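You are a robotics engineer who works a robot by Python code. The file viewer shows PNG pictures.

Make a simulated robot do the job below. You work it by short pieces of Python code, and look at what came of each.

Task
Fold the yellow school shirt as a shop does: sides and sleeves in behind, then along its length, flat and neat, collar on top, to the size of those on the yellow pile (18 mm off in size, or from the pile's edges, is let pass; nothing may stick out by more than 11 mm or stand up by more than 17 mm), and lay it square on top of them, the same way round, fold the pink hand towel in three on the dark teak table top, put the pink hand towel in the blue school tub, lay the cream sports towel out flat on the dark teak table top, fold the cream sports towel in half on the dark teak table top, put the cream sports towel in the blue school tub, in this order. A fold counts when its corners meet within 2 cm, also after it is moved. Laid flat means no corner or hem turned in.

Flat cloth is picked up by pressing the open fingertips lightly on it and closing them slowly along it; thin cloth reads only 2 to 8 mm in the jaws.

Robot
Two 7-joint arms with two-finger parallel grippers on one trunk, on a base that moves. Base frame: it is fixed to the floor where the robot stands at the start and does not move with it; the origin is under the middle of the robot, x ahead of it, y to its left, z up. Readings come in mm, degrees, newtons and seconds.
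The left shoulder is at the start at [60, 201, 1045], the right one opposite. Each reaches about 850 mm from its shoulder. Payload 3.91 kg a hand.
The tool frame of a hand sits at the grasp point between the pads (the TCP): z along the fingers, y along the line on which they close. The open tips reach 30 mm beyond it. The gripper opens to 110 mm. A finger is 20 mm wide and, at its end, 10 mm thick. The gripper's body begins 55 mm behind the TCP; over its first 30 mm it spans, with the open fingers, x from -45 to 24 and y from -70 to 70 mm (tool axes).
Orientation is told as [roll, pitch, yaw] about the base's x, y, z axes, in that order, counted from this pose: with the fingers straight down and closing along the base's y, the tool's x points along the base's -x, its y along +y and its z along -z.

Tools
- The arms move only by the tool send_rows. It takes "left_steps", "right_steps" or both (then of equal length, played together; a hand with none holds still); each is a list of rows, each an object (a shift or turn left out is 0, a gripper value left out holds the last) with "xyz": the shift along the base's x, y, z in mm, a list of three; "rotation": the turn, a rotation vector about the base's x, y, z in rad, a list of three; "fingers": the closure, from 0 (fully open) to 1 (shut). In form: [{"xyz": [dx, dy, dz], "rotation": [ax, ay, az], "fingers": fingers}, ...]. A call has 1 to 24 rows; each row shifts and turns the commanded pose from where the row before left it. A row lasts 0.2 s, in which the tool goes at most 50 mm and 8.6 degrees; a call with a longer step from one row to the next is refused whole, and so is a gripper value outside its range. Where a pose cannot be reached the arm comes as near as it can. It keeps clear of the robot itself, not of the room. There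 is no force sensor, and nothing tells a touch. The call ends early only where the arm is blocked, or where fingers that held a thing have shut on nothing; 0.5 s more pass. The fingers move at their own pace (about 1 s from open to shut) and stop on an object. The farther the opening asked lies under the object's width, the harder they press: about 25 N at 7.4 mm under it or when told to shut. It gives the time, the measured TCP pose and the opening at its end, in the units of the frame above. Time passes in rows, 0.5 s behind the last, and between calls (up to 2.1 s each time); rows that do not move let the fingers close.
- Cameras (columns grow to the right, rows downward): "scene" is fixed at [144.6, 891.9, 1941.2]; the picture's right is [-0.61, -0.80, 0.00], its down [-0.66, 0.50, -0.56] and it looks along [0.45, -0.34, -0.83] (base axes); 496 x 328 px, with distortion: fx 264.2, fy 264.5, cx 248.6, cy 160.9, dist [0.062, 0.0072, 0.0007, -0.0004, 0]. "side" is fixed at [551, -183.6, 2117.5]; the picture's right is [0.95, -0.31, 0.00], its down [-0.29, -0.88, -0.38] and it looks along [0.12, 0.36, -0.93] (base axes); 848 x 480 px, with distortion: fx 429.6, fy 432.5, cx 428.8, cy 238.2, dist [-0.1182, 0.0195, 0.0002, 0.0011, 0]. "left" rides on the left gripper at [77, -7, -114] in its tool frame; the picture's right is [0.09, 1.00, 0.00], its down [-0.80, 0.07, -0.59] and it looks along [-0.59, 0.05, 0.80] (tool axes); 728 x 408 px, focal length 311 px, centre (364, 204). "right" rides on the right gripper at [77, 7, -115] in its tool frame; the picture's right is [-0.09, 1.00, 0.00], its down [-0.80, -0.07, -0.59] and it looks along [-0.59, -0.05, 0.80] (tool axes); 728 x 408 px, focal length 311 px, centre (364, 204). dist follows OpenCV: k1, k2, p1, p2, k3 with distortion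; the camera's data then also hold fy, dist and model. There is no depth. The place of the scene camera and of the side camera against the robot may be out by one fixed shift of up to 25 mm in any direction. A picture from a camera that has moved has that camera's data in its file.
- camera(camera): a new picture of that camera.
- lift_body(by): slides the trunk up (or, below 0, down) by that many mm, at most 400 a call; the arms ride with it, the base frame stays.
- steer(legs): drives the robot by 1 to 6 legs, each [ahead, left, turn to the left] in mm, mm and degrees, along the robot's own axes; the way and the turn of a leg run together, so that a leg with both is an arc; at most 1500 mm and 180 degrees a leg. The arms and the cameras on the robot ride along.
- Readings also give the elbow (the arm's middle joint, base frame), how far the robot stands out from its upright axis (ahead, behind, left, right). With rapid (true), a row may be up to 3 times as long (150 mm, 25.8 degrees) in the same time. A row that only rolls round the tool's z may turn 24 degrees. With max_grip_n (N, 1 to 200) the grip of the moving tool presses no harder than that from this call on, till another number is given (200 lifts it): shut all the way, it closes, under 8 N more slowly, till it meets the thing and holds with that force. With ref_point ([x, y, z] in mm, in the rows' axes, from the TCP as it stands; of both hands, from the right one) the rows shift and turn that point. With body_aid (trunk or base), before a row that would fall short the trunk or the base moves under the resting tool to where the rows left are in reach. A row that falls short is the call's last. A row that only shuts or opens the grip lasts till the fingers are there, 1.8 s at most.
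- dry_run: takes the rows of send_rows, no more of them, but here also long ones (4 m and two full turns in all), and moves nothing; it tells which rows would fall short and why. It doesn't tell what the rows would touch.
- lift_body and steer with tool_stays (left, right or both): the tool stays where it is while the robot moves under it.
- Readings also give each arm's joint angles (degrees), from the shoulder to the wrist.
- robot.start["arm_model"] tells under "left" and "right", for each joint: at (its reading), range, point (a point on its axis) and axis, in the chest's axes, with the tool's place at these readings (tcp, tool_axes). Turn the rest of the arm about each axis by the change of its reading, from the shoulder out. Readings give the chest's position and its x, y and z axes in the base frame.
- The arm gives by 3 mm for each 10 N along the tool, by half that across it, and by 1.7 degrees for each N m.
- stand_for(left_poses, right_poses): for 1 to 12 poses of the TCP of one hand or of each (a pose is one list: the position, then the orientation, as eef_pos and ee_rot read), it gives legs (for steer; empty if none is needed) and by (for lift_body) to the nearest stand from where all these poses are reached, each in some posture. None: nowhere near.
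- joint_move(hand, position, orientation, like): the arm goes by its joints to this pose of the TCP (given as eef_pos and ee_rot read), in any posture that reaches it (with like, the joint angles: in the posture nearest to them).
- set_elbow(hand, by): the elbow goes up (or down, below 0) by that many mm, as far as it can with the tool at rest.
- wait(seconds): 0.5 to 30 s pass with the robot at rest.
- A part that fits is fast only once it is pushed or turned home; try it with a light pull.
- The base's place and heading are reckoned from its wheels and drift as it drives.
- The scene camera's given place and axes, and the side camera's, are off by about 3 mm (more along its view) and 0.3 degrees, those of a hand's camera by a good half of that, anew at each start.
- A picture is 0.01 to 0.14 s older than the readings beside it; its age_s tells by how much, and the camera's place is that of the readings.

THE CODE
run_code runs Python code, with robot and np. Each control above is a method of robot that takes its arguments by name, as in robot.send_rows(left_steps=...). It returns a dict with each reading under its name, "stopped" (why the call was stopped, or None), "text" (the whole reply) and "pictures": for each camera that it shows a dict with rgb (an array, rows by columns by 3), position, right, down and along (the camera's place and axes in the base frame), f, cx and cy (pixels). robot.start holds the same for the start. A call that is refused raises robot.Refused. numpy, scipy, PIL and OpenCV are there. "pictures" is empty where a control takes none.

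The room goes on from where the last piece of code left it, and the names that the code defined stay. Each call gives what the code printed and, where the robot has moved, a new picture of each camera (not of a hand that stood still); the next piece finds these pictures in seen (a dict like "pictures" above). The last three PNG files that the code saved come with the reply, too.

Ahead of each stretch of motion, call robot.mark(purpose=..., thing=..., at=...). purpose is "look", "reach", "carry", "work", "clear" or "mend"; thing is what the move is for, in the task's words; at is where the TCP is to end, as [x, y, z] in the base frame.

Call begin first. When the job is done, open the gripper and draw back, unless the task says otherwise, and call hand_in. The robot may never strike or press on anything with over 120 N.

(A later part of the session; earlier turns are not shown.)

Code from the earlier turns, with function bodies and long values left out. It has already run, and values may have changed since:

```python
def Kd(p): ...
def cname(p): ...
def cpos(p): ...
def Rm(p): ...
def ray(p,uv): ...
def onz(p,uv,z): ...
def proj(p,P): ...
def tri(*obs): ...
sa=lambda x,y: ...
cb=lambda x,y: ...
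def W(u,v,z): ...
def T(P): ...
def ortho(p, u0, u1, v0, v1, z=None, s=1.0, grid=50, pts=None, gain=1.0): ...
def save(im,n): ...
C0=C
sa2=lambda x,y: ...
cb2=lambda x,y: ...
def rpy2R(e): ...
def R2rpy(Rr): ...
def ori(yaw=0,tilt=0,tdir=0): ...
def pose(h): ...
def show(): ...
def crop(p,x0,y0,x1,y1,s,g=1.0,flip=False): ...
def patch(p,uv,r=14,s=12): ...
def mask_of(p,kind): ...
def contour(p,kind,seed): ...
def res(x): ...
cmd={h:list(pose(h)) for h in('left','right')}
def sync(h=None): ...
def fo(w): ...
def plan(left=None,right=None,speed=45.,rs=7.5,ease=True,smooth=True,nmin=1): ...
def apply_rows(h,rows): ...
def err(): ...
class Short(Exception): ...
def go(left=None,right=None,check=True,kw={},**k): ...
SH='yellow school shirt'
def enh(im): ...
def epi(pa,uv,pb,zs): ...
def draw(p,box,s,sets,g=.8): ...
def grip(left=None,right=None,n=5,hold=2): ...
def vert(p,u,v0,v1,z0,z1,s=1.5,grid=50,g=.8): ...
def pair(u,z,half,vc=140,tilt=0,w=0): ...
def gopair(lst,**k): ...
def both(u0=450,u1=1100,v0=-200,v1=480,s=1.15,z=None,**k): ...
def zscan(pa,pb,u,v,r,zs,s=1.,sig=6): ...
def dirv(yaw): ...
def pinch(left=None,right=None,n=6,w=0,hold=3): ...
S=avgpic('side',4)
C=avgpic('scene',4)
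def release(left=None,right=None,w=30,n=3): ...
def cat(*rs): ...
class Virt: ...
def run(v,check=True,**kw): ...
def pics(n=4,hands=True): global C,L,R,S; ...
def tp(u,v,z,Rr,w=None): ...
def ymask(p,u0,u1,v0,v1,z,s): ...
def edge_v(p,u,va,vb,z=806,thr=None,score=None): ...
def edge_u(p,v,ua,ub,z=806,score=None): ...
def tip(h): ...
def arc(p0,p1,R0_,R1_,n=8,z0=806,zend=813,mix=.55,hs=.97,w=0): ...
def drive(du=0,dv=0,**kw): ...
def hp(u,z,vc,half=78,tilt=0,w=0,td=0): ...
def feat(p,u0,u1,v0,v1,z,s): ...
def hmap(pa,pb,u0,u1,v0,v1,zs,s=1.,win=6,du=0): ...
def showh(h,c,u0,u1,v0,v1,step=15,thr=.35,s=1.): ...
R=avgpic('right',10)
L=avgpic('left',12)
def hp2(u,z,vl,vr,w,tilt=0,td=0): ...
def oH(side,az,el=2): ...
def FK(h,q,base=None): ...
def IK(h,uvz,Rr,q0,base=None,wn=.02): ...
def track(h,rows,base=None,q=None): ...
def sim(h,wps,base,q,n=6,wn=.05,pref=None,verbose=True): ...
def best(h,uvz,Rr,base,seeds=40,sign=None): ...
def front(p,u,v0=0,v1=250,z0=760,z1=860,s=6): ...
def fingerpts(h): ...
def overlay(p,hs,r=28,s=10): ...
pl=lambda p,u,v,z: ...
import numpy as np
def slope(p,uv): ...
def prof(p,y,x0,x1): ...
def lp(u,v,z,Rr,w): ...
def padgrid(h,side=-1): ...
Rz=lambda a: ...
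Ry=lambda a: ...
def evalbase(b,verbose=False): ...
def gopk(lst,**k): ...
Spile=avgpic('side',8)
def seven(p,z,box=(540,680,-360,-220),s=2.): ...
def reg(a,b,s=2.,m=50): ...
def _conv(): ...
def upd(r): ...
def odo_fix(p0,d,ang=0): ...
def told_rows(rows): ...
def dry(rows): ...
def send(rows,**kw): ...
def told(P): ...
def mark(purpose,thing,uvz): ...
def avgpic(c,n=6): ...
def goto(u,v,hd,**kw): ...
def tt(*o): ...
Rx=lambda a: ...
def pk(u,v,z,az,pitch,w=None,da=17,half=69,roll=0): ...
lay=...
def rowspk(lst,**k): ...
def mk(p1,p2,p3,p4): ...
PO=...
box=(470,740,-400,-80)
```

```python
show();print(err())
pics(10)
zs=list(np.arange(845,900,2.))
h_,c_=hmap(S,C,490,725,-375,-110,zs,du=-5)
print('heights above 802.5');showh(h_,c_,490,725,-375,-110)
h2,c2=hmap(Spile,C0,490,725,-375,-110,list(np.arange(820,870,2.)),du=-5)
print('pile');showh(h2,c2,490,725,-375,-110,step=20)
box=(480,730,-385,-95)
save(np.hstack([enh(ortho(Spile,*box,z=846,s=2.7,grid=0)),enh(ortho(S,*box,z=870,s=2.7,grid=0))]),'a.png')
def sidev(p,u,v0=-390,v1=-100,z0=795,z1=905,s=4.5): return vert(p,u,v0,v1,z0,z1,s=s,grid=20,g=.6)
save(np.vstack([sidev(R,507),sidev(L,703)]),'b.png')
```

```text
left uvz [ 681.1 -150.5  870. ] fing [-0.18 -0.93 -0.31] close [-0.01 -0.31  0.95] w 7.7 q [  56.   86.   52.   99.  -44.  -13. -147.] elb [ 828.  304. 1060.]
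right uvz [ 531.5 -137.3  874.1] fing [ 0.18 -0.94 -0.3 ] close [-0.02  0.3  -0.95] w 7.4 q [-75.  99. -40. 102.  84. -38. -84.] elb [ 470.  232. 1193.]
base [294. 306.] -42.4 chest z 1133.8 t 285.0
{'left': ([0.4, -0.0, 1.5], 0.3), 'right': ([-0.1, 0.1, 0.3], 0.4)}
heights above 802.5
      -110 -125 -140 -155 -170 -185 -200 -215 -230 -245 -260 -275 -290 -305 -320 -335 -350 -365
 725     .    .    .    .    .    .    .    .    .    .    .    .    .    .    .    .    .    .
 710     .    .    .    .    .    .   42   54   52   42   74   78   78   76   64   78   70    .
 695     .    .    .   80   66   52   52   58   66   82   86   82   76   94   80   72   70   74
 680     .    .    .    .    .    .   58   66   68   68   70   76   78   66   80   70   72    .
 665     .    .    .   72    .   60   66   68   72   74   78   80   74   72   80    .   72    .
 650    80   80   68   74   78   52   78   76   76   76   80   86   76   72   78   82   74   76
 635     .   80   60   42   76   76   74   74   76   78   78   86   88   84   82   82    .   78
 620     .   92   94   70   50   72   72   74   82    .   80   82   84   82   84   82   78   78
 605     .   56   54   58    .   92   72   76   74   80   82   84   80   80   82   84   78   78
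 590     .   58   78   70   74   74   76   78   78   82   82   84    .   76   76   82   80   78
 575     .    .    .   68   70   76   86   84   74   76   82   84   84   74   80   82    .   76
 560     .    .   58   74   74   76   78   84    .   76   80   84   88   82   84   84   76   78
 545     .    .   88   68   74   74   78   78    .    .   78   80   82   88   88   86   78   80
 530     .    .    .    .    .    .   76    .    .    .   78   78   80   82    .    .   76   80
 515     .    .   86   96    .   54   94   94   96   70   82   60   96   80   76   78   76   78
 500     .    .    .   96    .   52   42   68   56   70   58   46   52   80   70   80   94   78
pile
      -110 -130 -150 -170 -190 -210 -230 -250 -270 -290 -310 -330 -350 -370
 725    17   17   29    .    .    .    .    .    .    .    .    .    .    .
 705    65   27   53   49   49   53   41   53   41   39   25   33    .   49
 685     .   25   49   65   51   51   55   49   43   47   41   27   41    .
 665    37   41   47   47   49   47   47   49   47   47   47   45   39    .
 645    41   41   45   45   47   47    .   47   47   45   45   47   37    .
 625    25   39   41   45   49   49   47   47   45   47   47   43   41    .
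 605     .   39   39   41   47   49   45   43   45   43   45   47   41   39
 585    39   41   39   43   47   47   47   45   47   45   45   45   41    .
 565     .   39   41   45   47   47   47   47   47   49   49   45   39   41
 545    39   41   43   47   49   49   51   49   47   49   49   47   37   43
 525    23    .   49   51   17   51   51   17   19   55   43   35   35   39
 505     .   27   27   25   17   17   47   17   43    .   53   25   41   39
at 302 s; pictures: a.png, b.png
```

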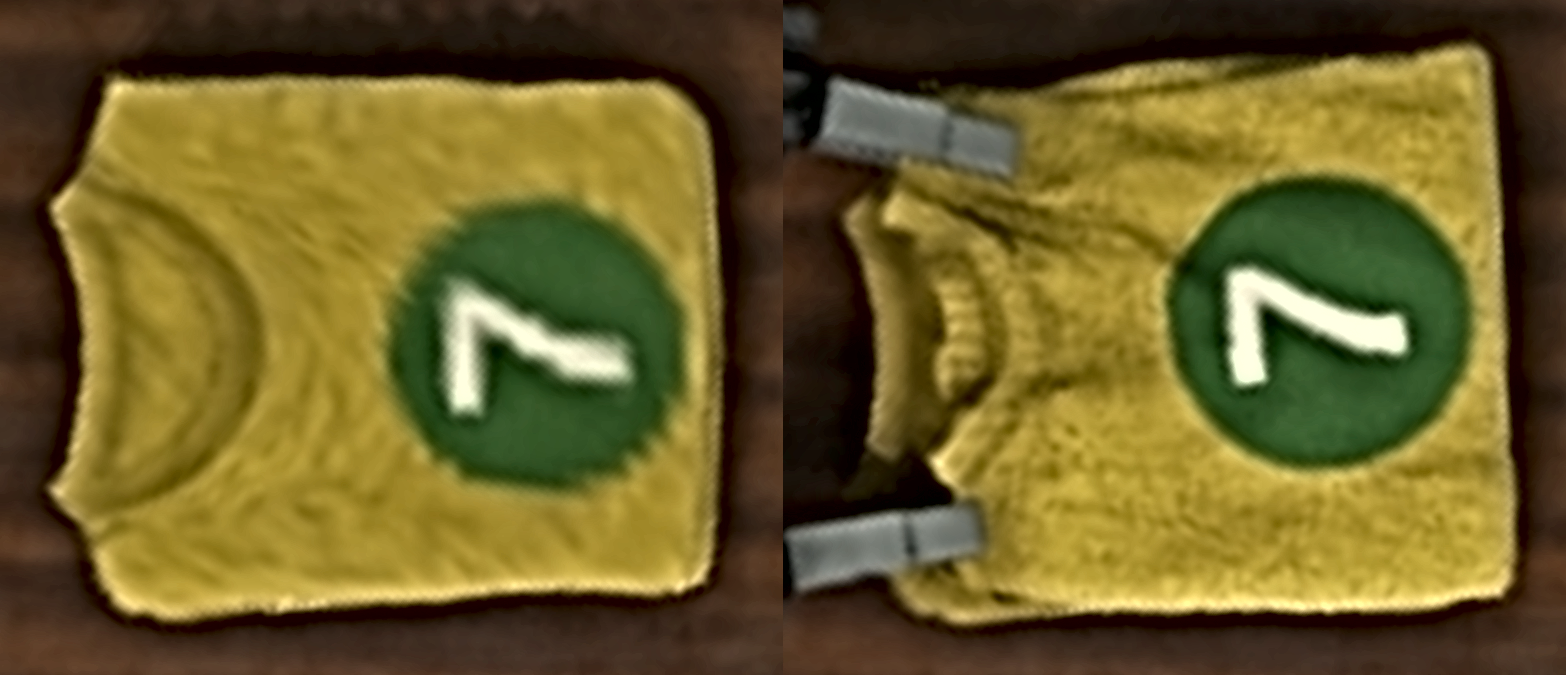

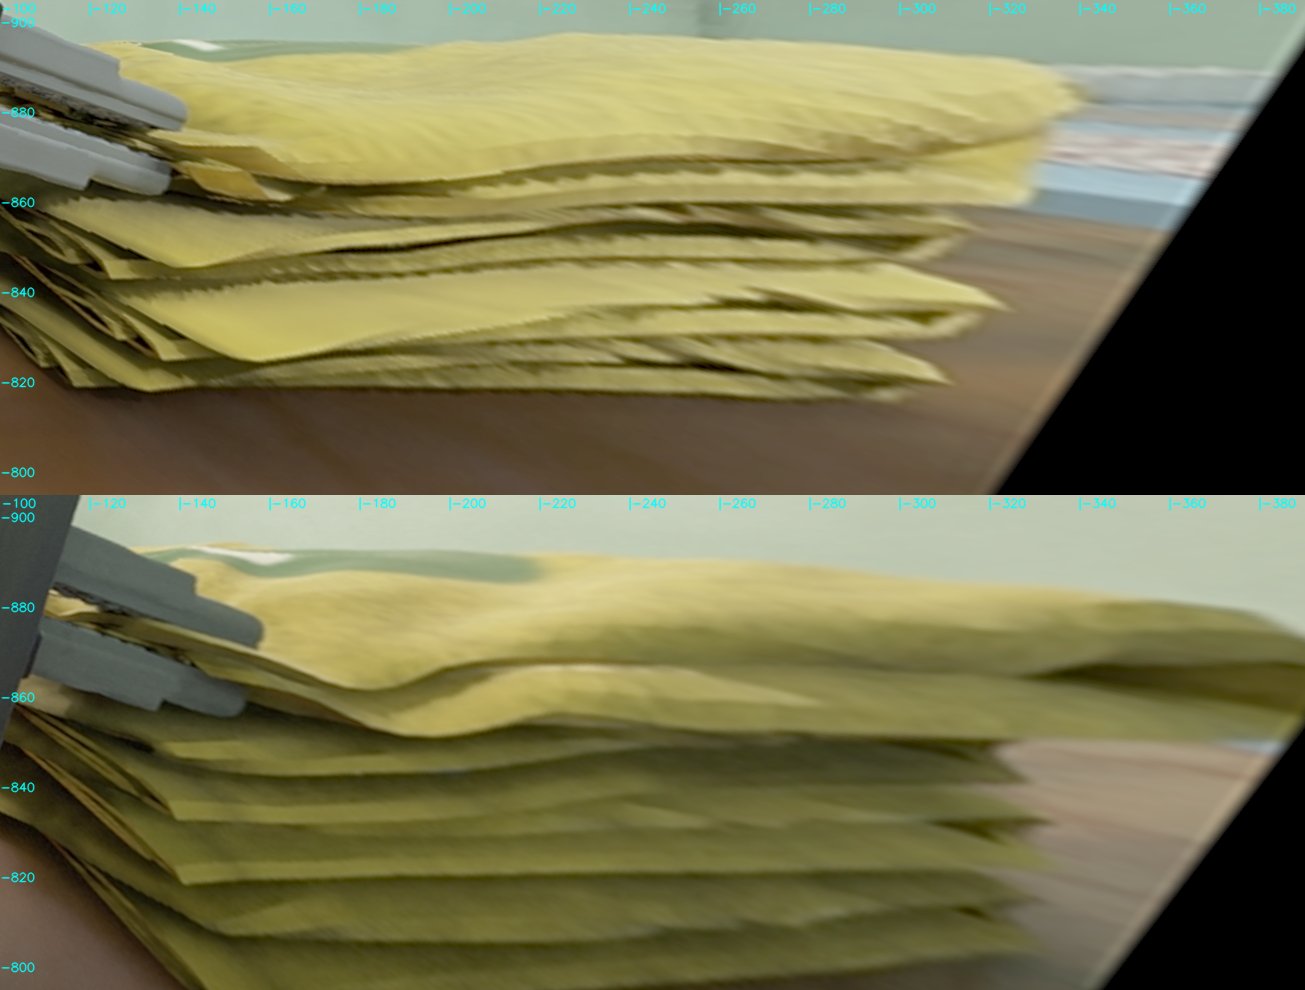

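```python
up=[(606,-182,890,-88.7,16),(606,-208,945,-87,14,dict(roll=1)),(605,-272,1012,-84,20,dict(roll=2.5)),(601,-325,1046,-82.5,30,dict(roll=3.3)),(600,-338,1047,-82.5,32,dict(roll=3.3))]
dn=[(600,-338,1035,-82.5,32,dict(roll=3.3)),(600,-315,1021,-83,31,dict(roll=3)),(601,-279,1001,-84,20,dict(roll=2.5)),(603,-214,937,-87,14,dict(roll=1)),(604.5,-188,885,-88.7,16),(605,-181,863,-88.7,18)]
ok=None
for sp in(22,20,24,18):
    with Virt() as v:
        v.add(rowspk(up,speed=sp,rs=4.5));r1=dict((h,list(x)) for h,x in v.rows.items())
        t=dry(v.rows)['text']
    print(sp,len(r1['left']),t[:120])
    if 'every row' in t: ok=r1;break
if ok:
    mark('carry',SH,(605,-153,872))
    send(ok);show()
    pics(3)
    save(np.vstack([L['rgb'],R['rgb']]),'a.png')
    save(np.hstack([crop(S,400,300,530,430,5.4),crop(C,295,70,375,150,702/80)]),'b.png')
    for sp in(16,18,20,14):
        rows=rowspk(dn,speed=sp,rs=4);print(sp,len(rows['left']),dry(rows)['text'][:120])
```

```text
22 14 every row is in reach
left uvz [ 672.4 -311.5 1054.9] fing [-0.12 -0.85 -0.51] close [ 0.1  -0.52  0.85] w 7.7 q [   6.   56.   23.   74.   -1.    5. -126.] elb [ 716.  143. 1301.]
right uvz [ 523.6 -314.9 1071.7] fing [ 0.24 -0.81 -0.53] close [-0.12  0.52 -0.85] w 7.4 q [-58.  66. -62.  93.  46.  -1. -91.] elb [ 400.  106. 1352.]
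base [294. 306.] -42.4 chest z 1133.9 t 305.7
16 18 every row is in reach
18 17 every row is in reach
20 15 every row is in reach
14 21 every row is in reach
at 307 s; pictures: scene, right, left, side, a.png, b.png
```

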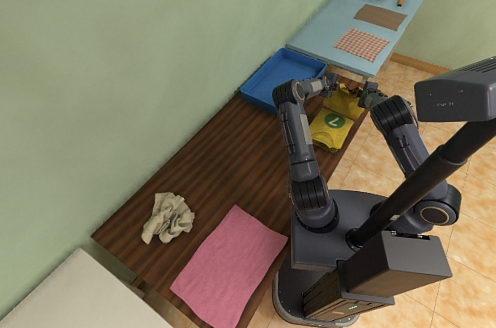

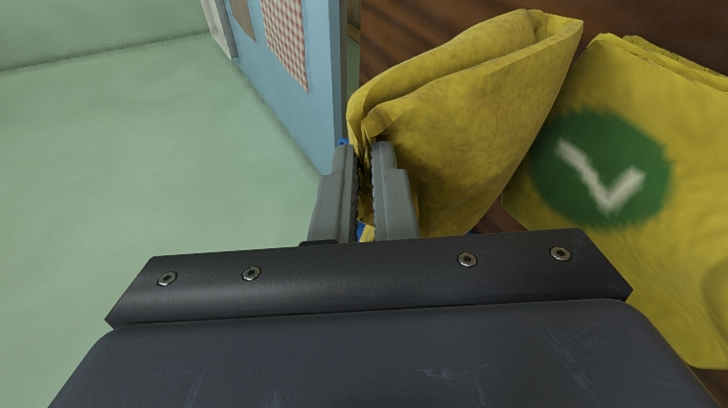

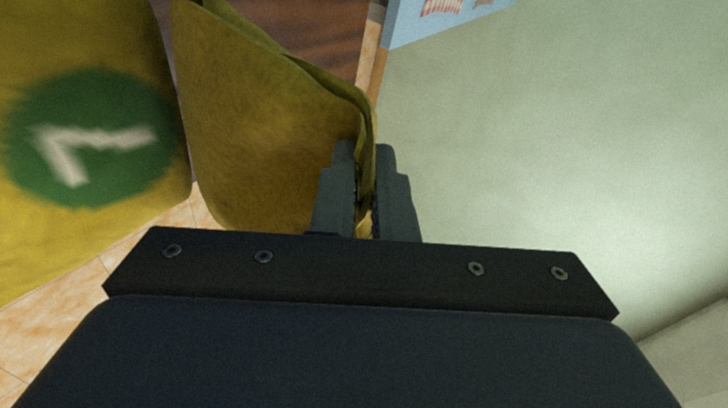

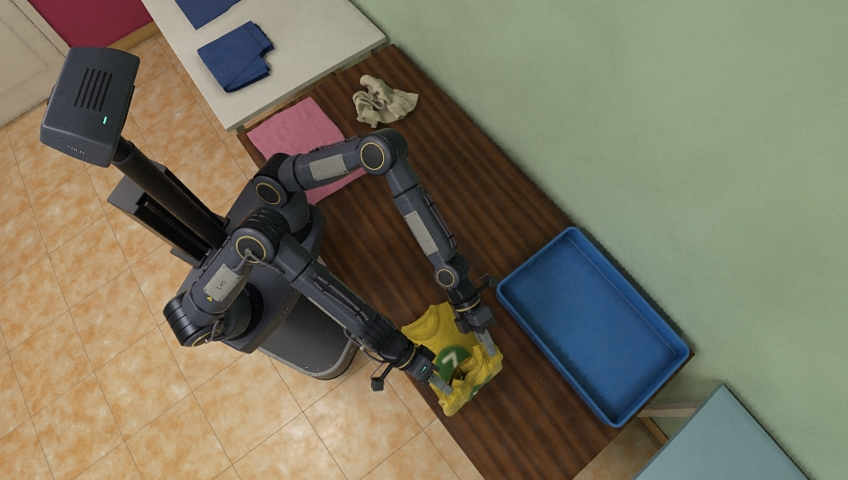

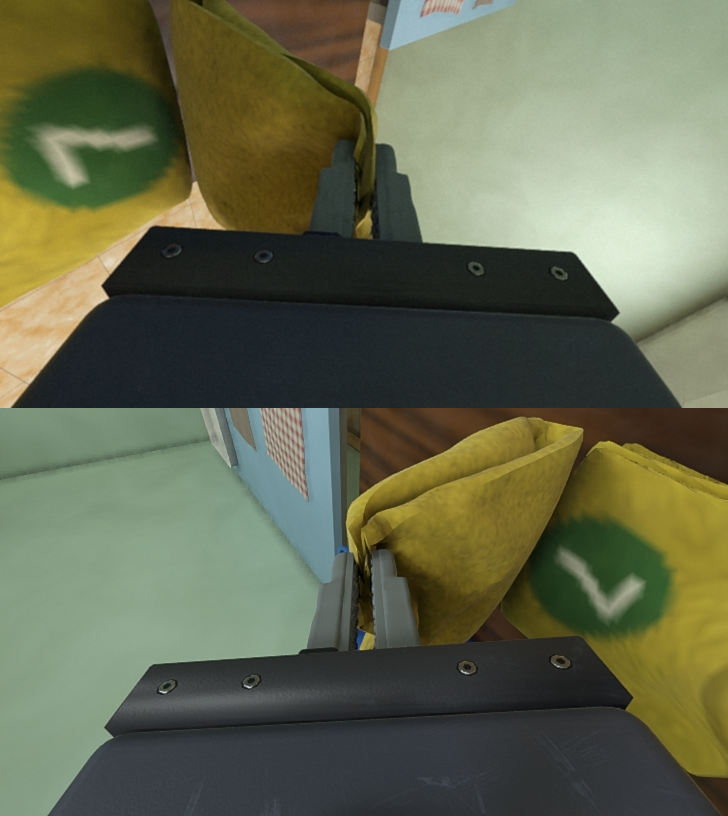

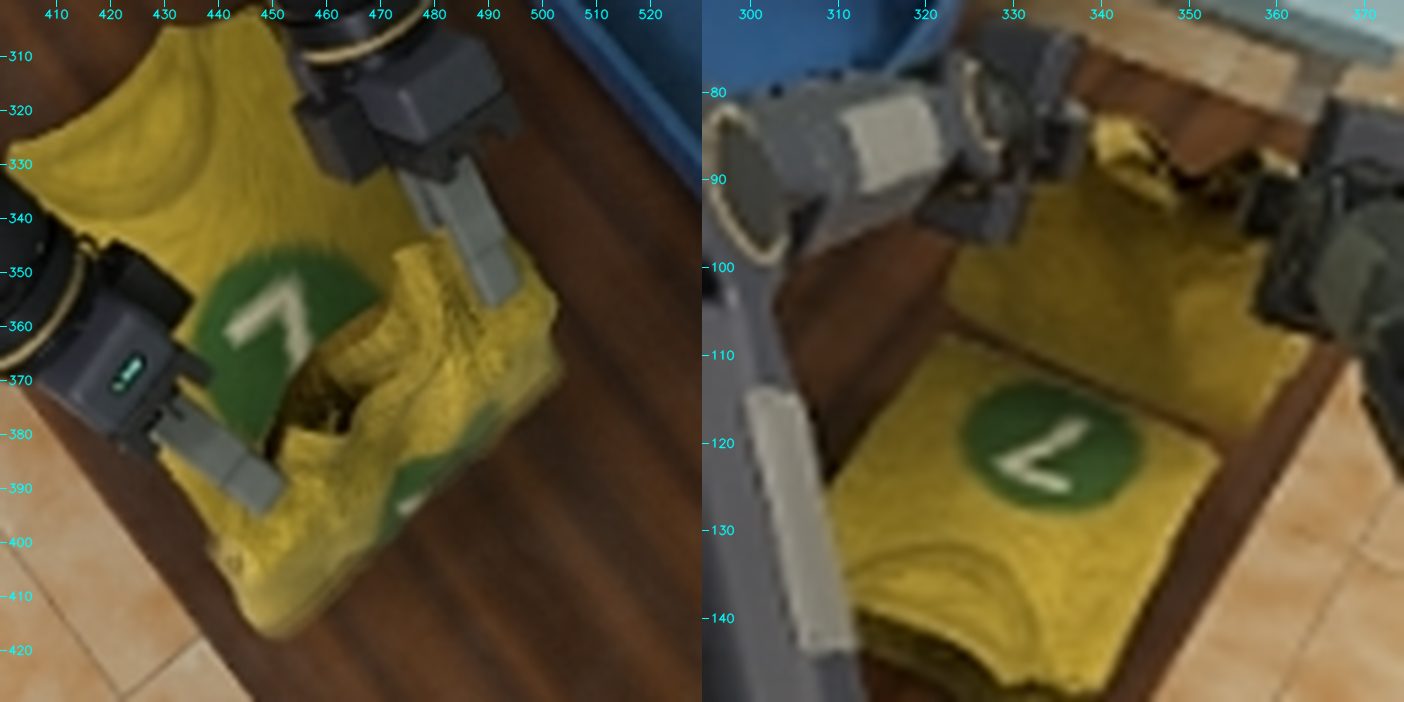

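```python
gopk(dn,speed=16,rs=4)
show();print(err())
pics(6)
box=(470,740,-400,-80)
save(np.hstack([ortho(S,*box,z=870,s=2.4,grid=20,pts=PO),ortho(C,*box,z=878,s=2.4,grid=20,pts=PO)]),'a.png')
save(np.hstack([enh(crop(L,270,40,450,245,4,.6)),enh(crop(R,290,40,470,245,4,.6))]),'b.png')
```

```text
left uvz [ 679.  -159.4  869.9] fing [-0.18 -0.93 -0.31] close [-0.01 -0.31  0.95] w 7.7 q [  54.   86.   51.   98.  -44.  -13. -146.] elb [ 828.  295. 1062.]
right uvz [ 530.5 -146.1  875. ] fing [ 0.18 -0.93 -0.31] close [-0.01  0.31 -0.95] w 7.3 q [-72.  98. -39. 101.  80. -40. -84.] elb [ 473.  213. 1202.]
base [294. 306.] -42.4 chest z 1134.7 t 311.2
{'left': ([-0.7, 0.1, 0.4], 0.3), 'right': ([-0.0, 0.4, 0.2], 0.2)}
at 322 s; pictures: scene, right, left, side, a.png, b.png
```

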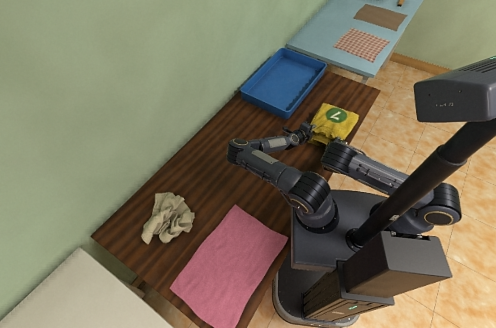

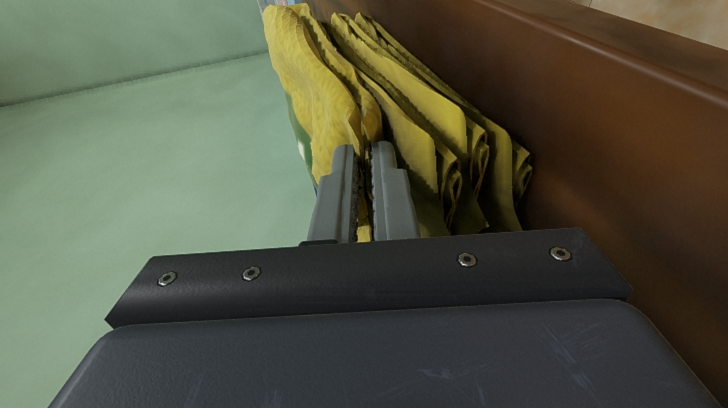

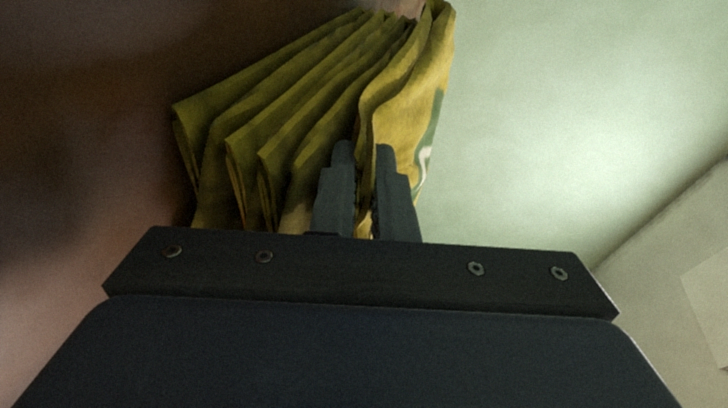

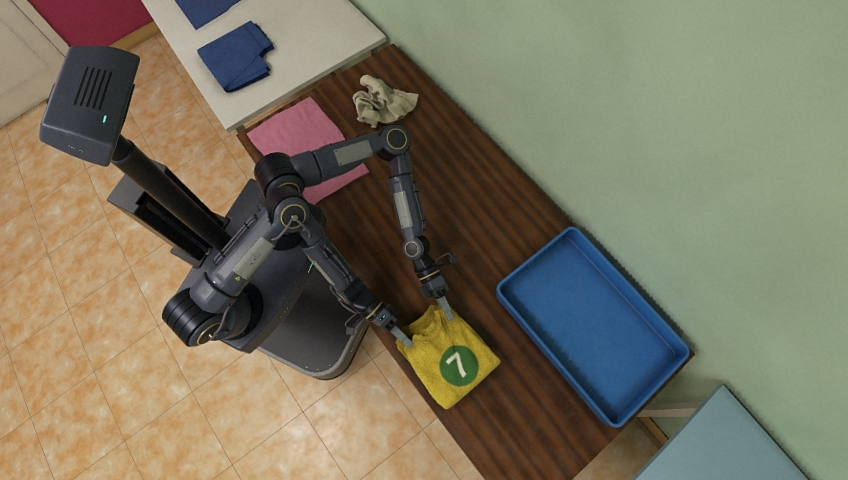

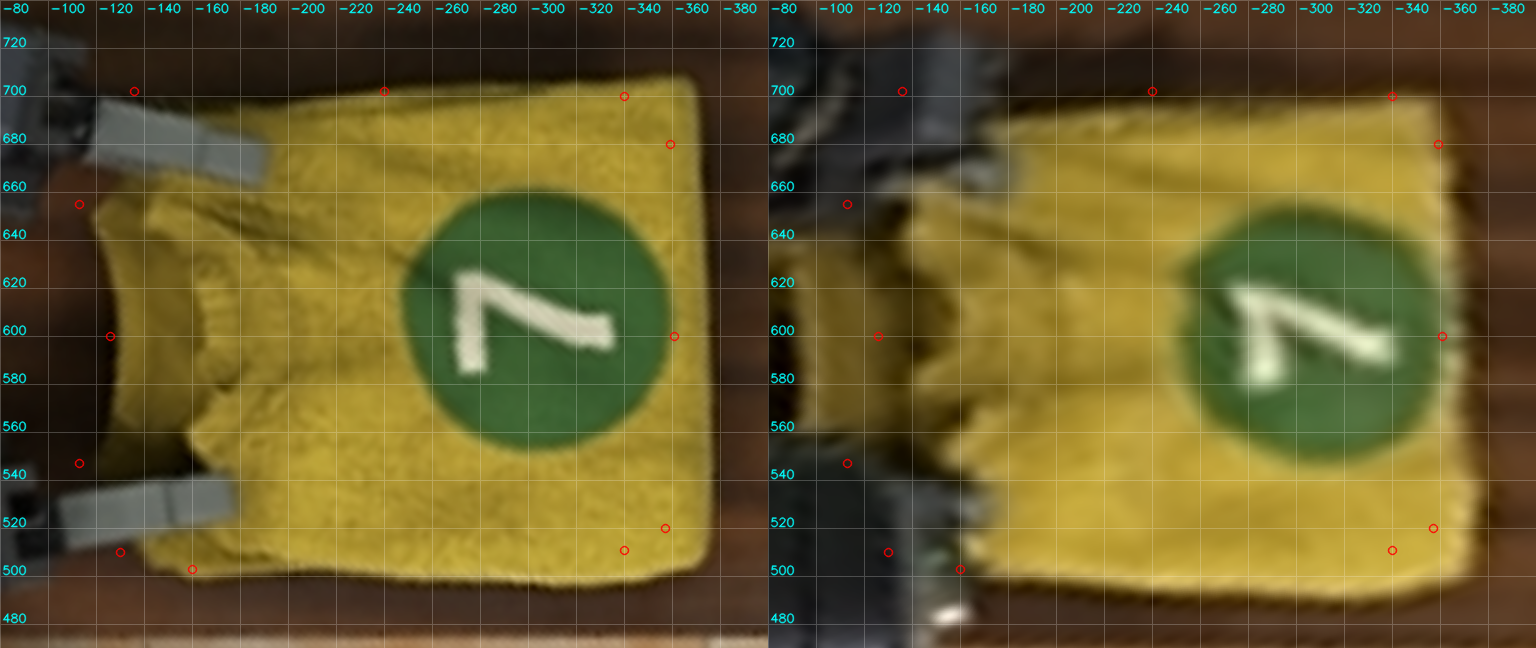

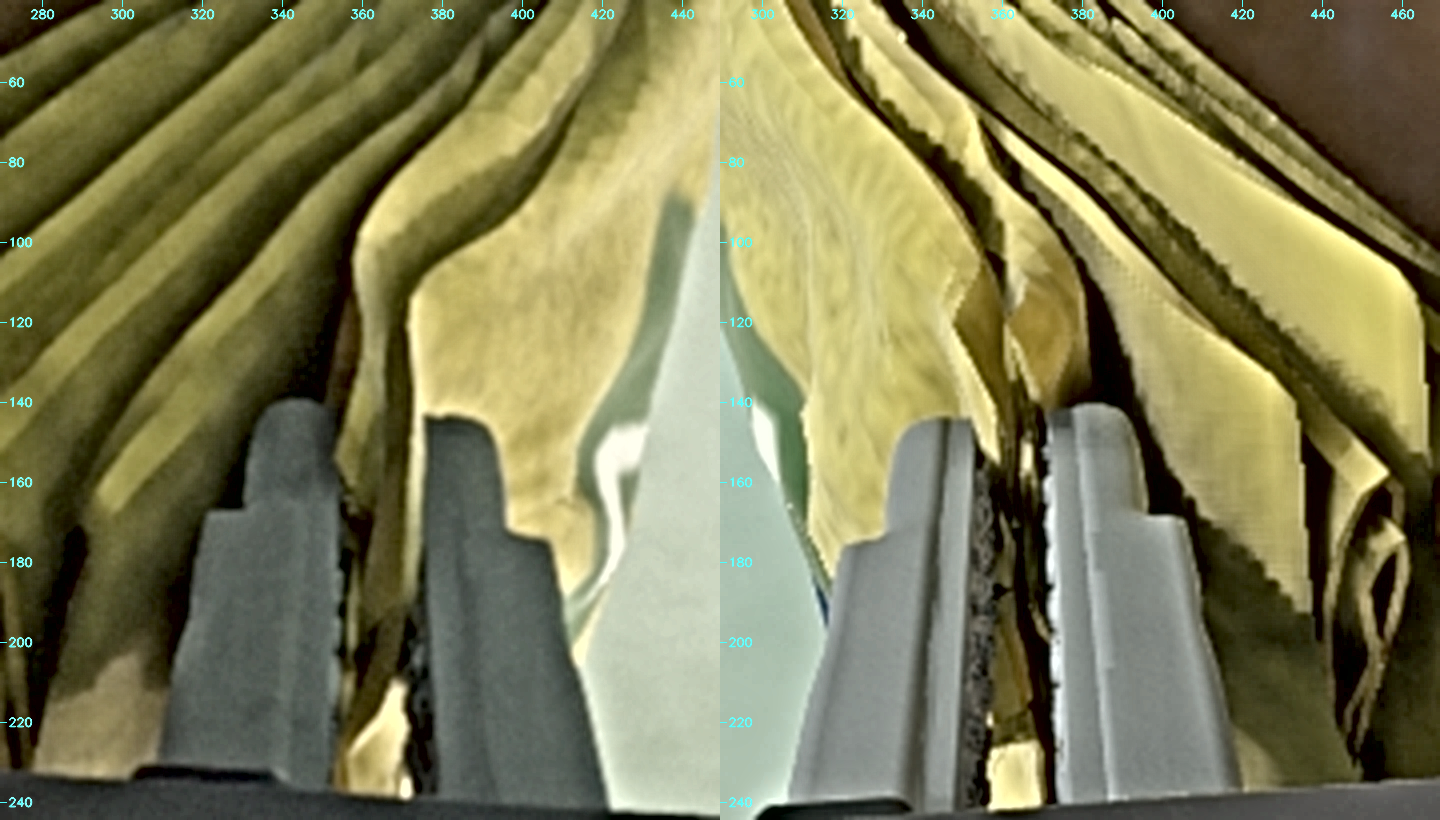

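```python
def along(h,d,dz=0,du=0,dv=0):
    return T(cmd[h][0]+d*cmd[h][1][:,2])+np.array([du,dv,dz])
mark('work',SH,along('left',-21,14))
with Virt() as v:
    v.add({'left':[{'xyz':W(0,0,z).tolist(),'fingers':fo(26)} for z in(2,4,3)]})
    v.add(plan(left=[(along('left',-21,5),None,26)],speed=7))
run(v)
show();print(err(),tip('left'))
pics(6)
save(np.hstack([ortho(S,*box,z=870,s=2.4,grid=20,pts=PO),ortho(C,*box,z=878,s=2.4,grid=20,pts=PO)]),'a.png')
save(draw(L,(285,60,425,245),6,[proj(L,g) for g in padgrid('left')],.5),'b.png')
```

```text
left uvz [ 682.5 -140.8  891. ] fing [-0.18 -0.93 -0.31] close [-0.   -0.31  0.95] w 25.7 q [  56.   82.   51.  103.  -42.  -14. -145.] elb [ 834.  310. 1086.]
right uvz [ 530.5 -146.   875.2] fing [ 0.18 -0.93 -0.31] close [-0.01  0.31 -0.95] w 7.3 q [-72.  98. -39. 101.  80. -40. -84.] elb [ 473.  213. 1203.]
base [294. 306.] -42.4 chest z 1134.7 t 325.4
{'left': ([-1.2, -0.9, 1.2], 0.3), 'right': ([-0.0, 0.4, 0.4], 0.3)} [ 678.09750581 -167.89858286  880.72809433]
at 336 s; pictures: scene, left, side, a.png, b.png
```

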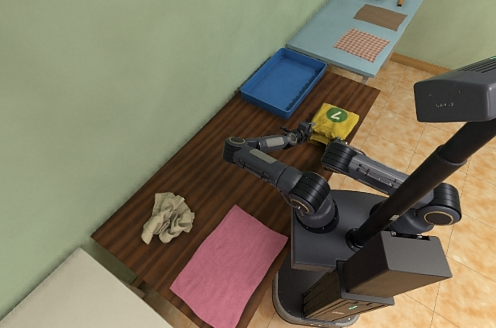

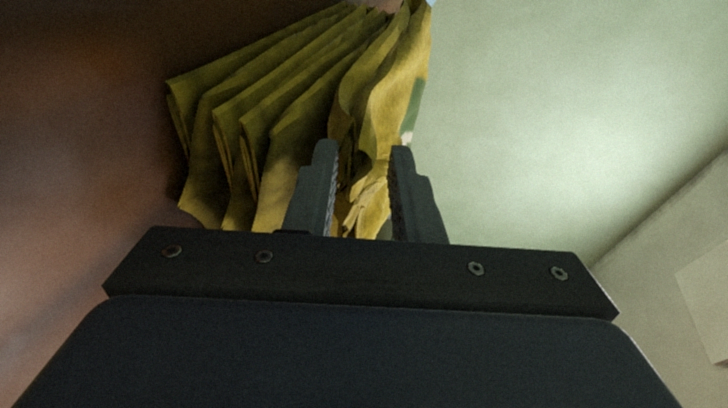

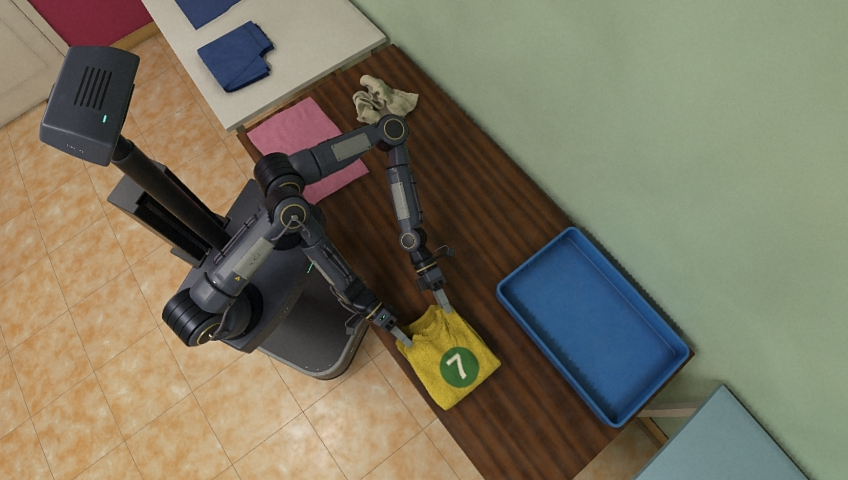

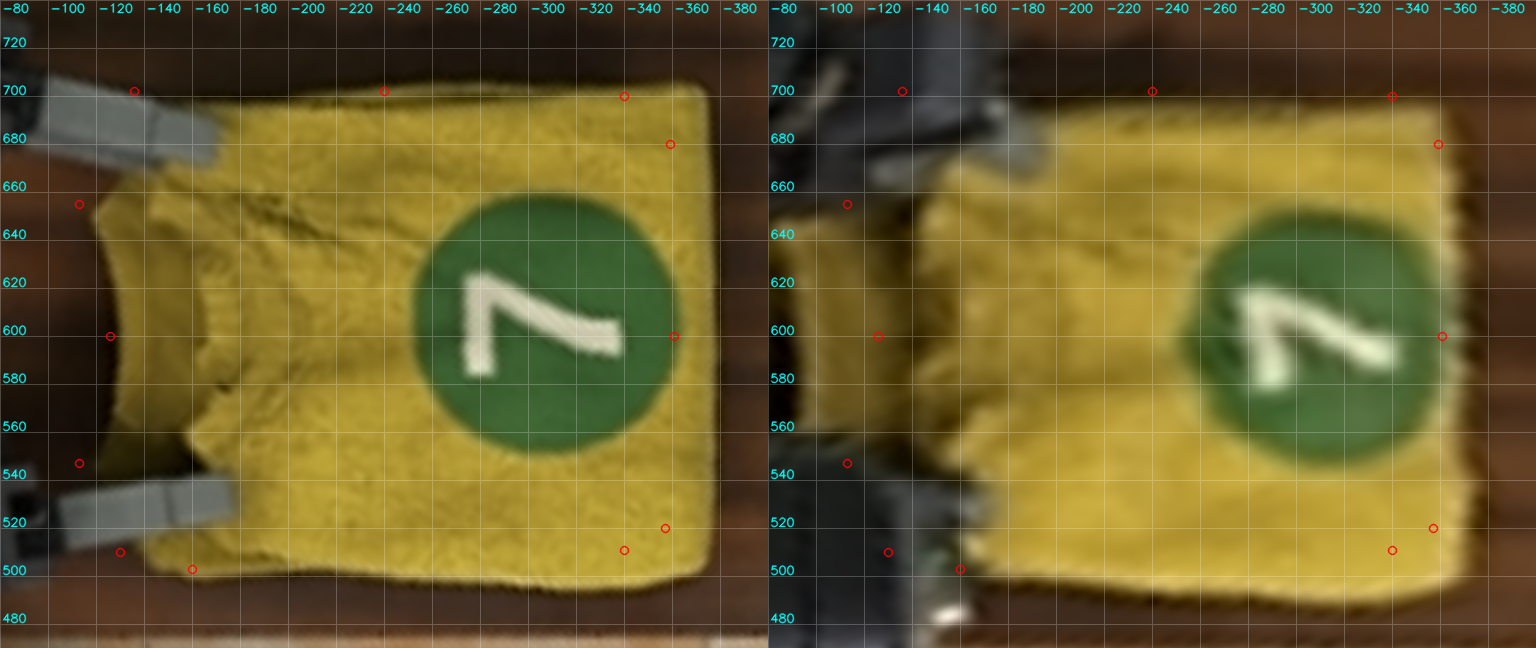

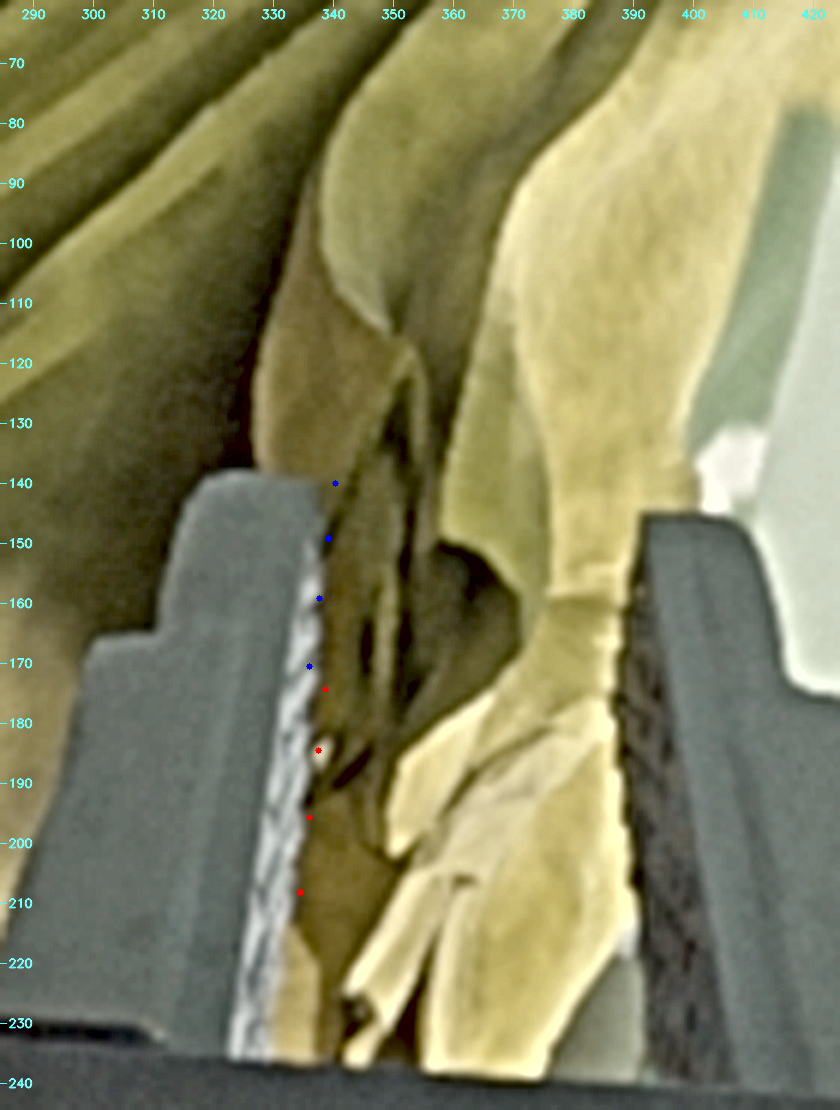

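```python
go(left=[(along('left',0,18),None,26)],speed=8)
show();print(err(),tip('left'))
pics(6)
save(np.hstack([ortho(S,*box,z=875,s=2.4,grid=20,pts=PO),ortho(C,*box,z=878,s=2.4,grid=20,pts=PO)]),'a.png')
save(draw(L,(265,50,425,245),5.5,[proj(L,g) for g in padgrid('left')],.5),'b.png')
```

```text
left uvz [ 682.4 -140.9  909.1] fing [-0.18 -0.93 -0.31] close [-0.   -0.31  0.95] w 25.7 q [  55.   78.   51.  104.  -40.  -15. -144.] elb [ 836.  308. 1107.]
right uvz [ 530.5 -146.   875.2] fing [ 0.18 -0.93 -0.31] close [-0.01  0.31 -0.95] w 7.3 q [-72.  98. -39. 101.  80. -40. -84.] elb [ 473.  213. 1203.]
base [294. 306.] -42.4 chest z 1134.7 t 340.7
{'left': ([-1.3, -1.0, 1.3], 0.3), 'right': ([-0.0, 0.4, 0.4], 0.3)} [ 678.09750581 -167.89858286  898.72809433]
at 352 s; pictures: scene, left, side, a.png, b.png
```

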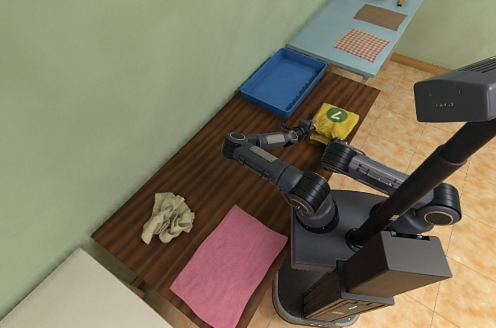

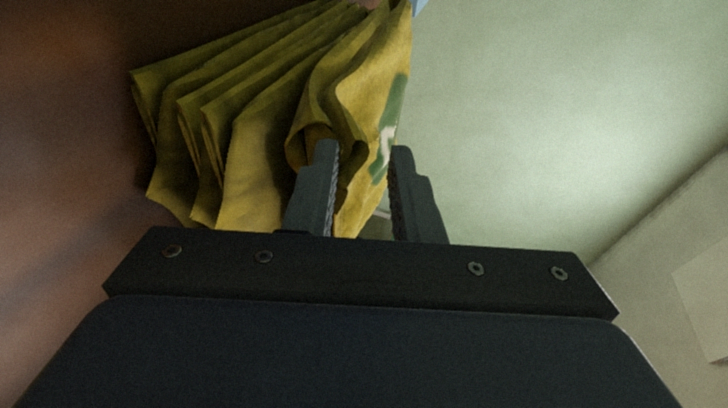

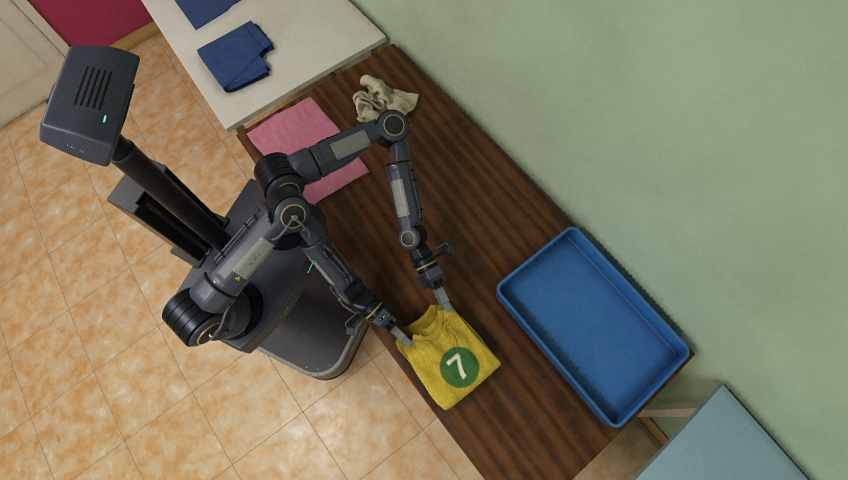

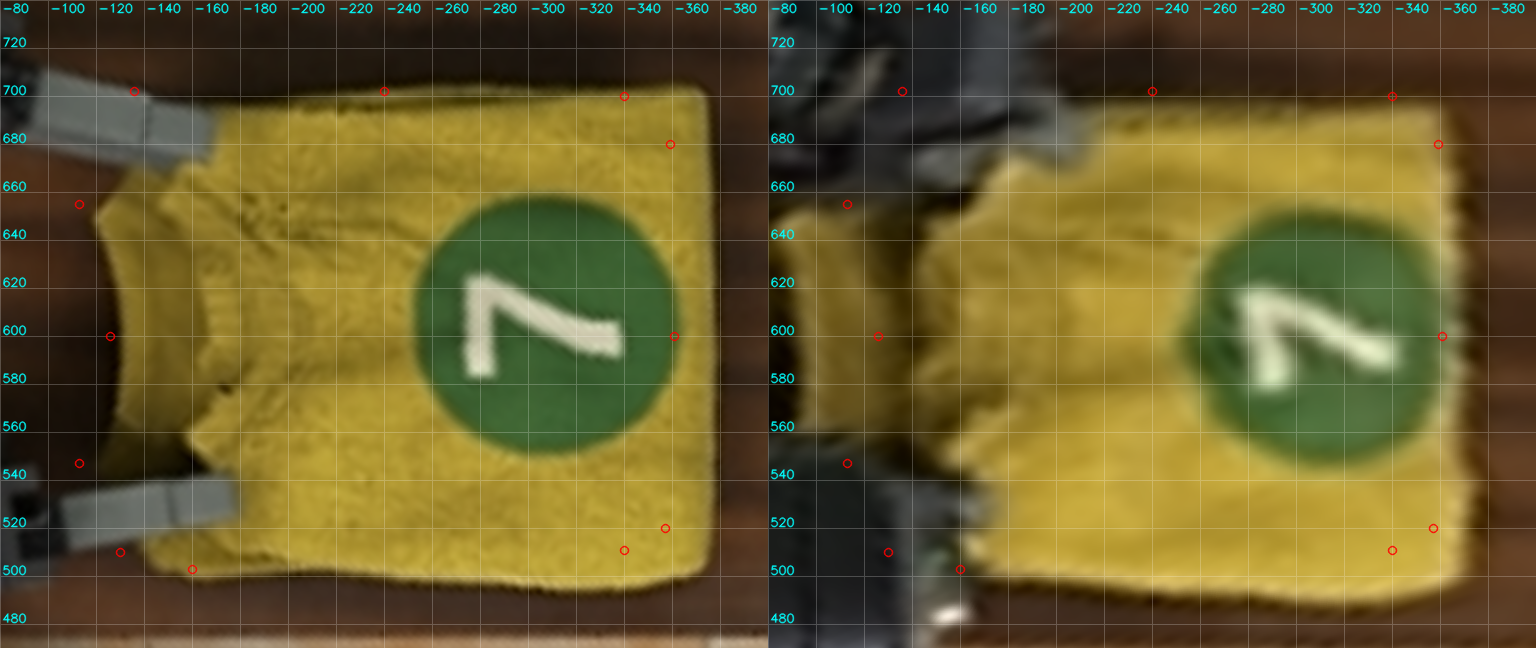

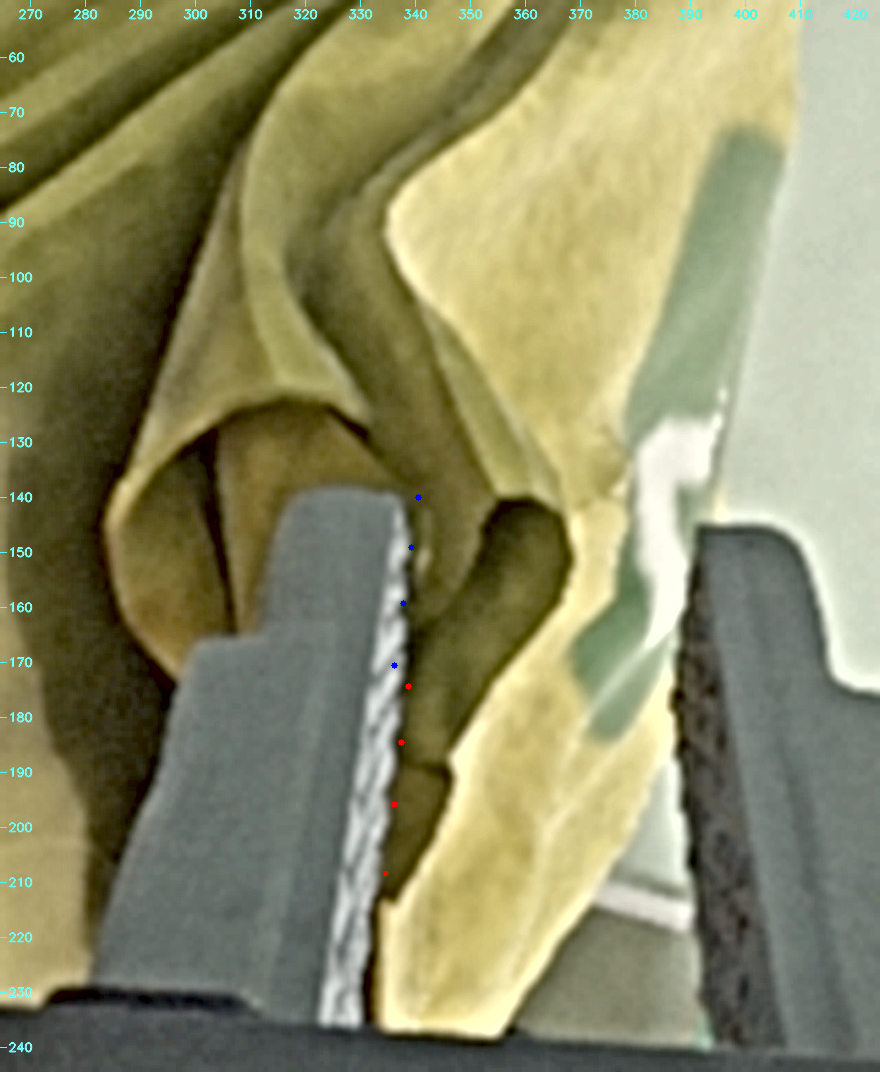

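```python
go(left=[(along('left',0,-4,-3,6),None,26)],speed=4)
show();print(err(),tip('left'))
pics(6)
save(np.hstack([ortho(S,*box,z=875,s=2.4,grid=20,pts=PO),ortho(C,*box,z=878,s=2.4,grid=20,pts=PO)]),'a.png')
save(draw(L,(265,50,425,245),5.5,[proj(L,g) for g in padgrid('left')],.5),'b.png')
```

```text
left uvz [ 679.  -134.5  904.9] fing [-0.18 -0.93 -0.31] close [-0.   -0.31  0.95] w 25.7 q [  56.   78.   50.  105.  -41.  -16. -144.] elb [ 836.  312. 1104.]
right uvz [ 530.5 -146.   875.2] fing [ 0.18 -0.93 -0.31] close [-0.01  0.31 -0.95] w 7.3 q [-72.  98. -39. 101.  80. -40. -84.] elb [ 473.  213. 1203.]
base [294. 306.] -42.4 chest z 1134.7 t 355.7
{'left': ([-1.7, -0.6, 1.1], 0.3), 'right': ([-0.0, 0.4, 0.4], 0.3)} [ 675.09066095 -161.89024831  894.72809433]
at 367 s; pictures: scene, left, side, a.png, b.png
```

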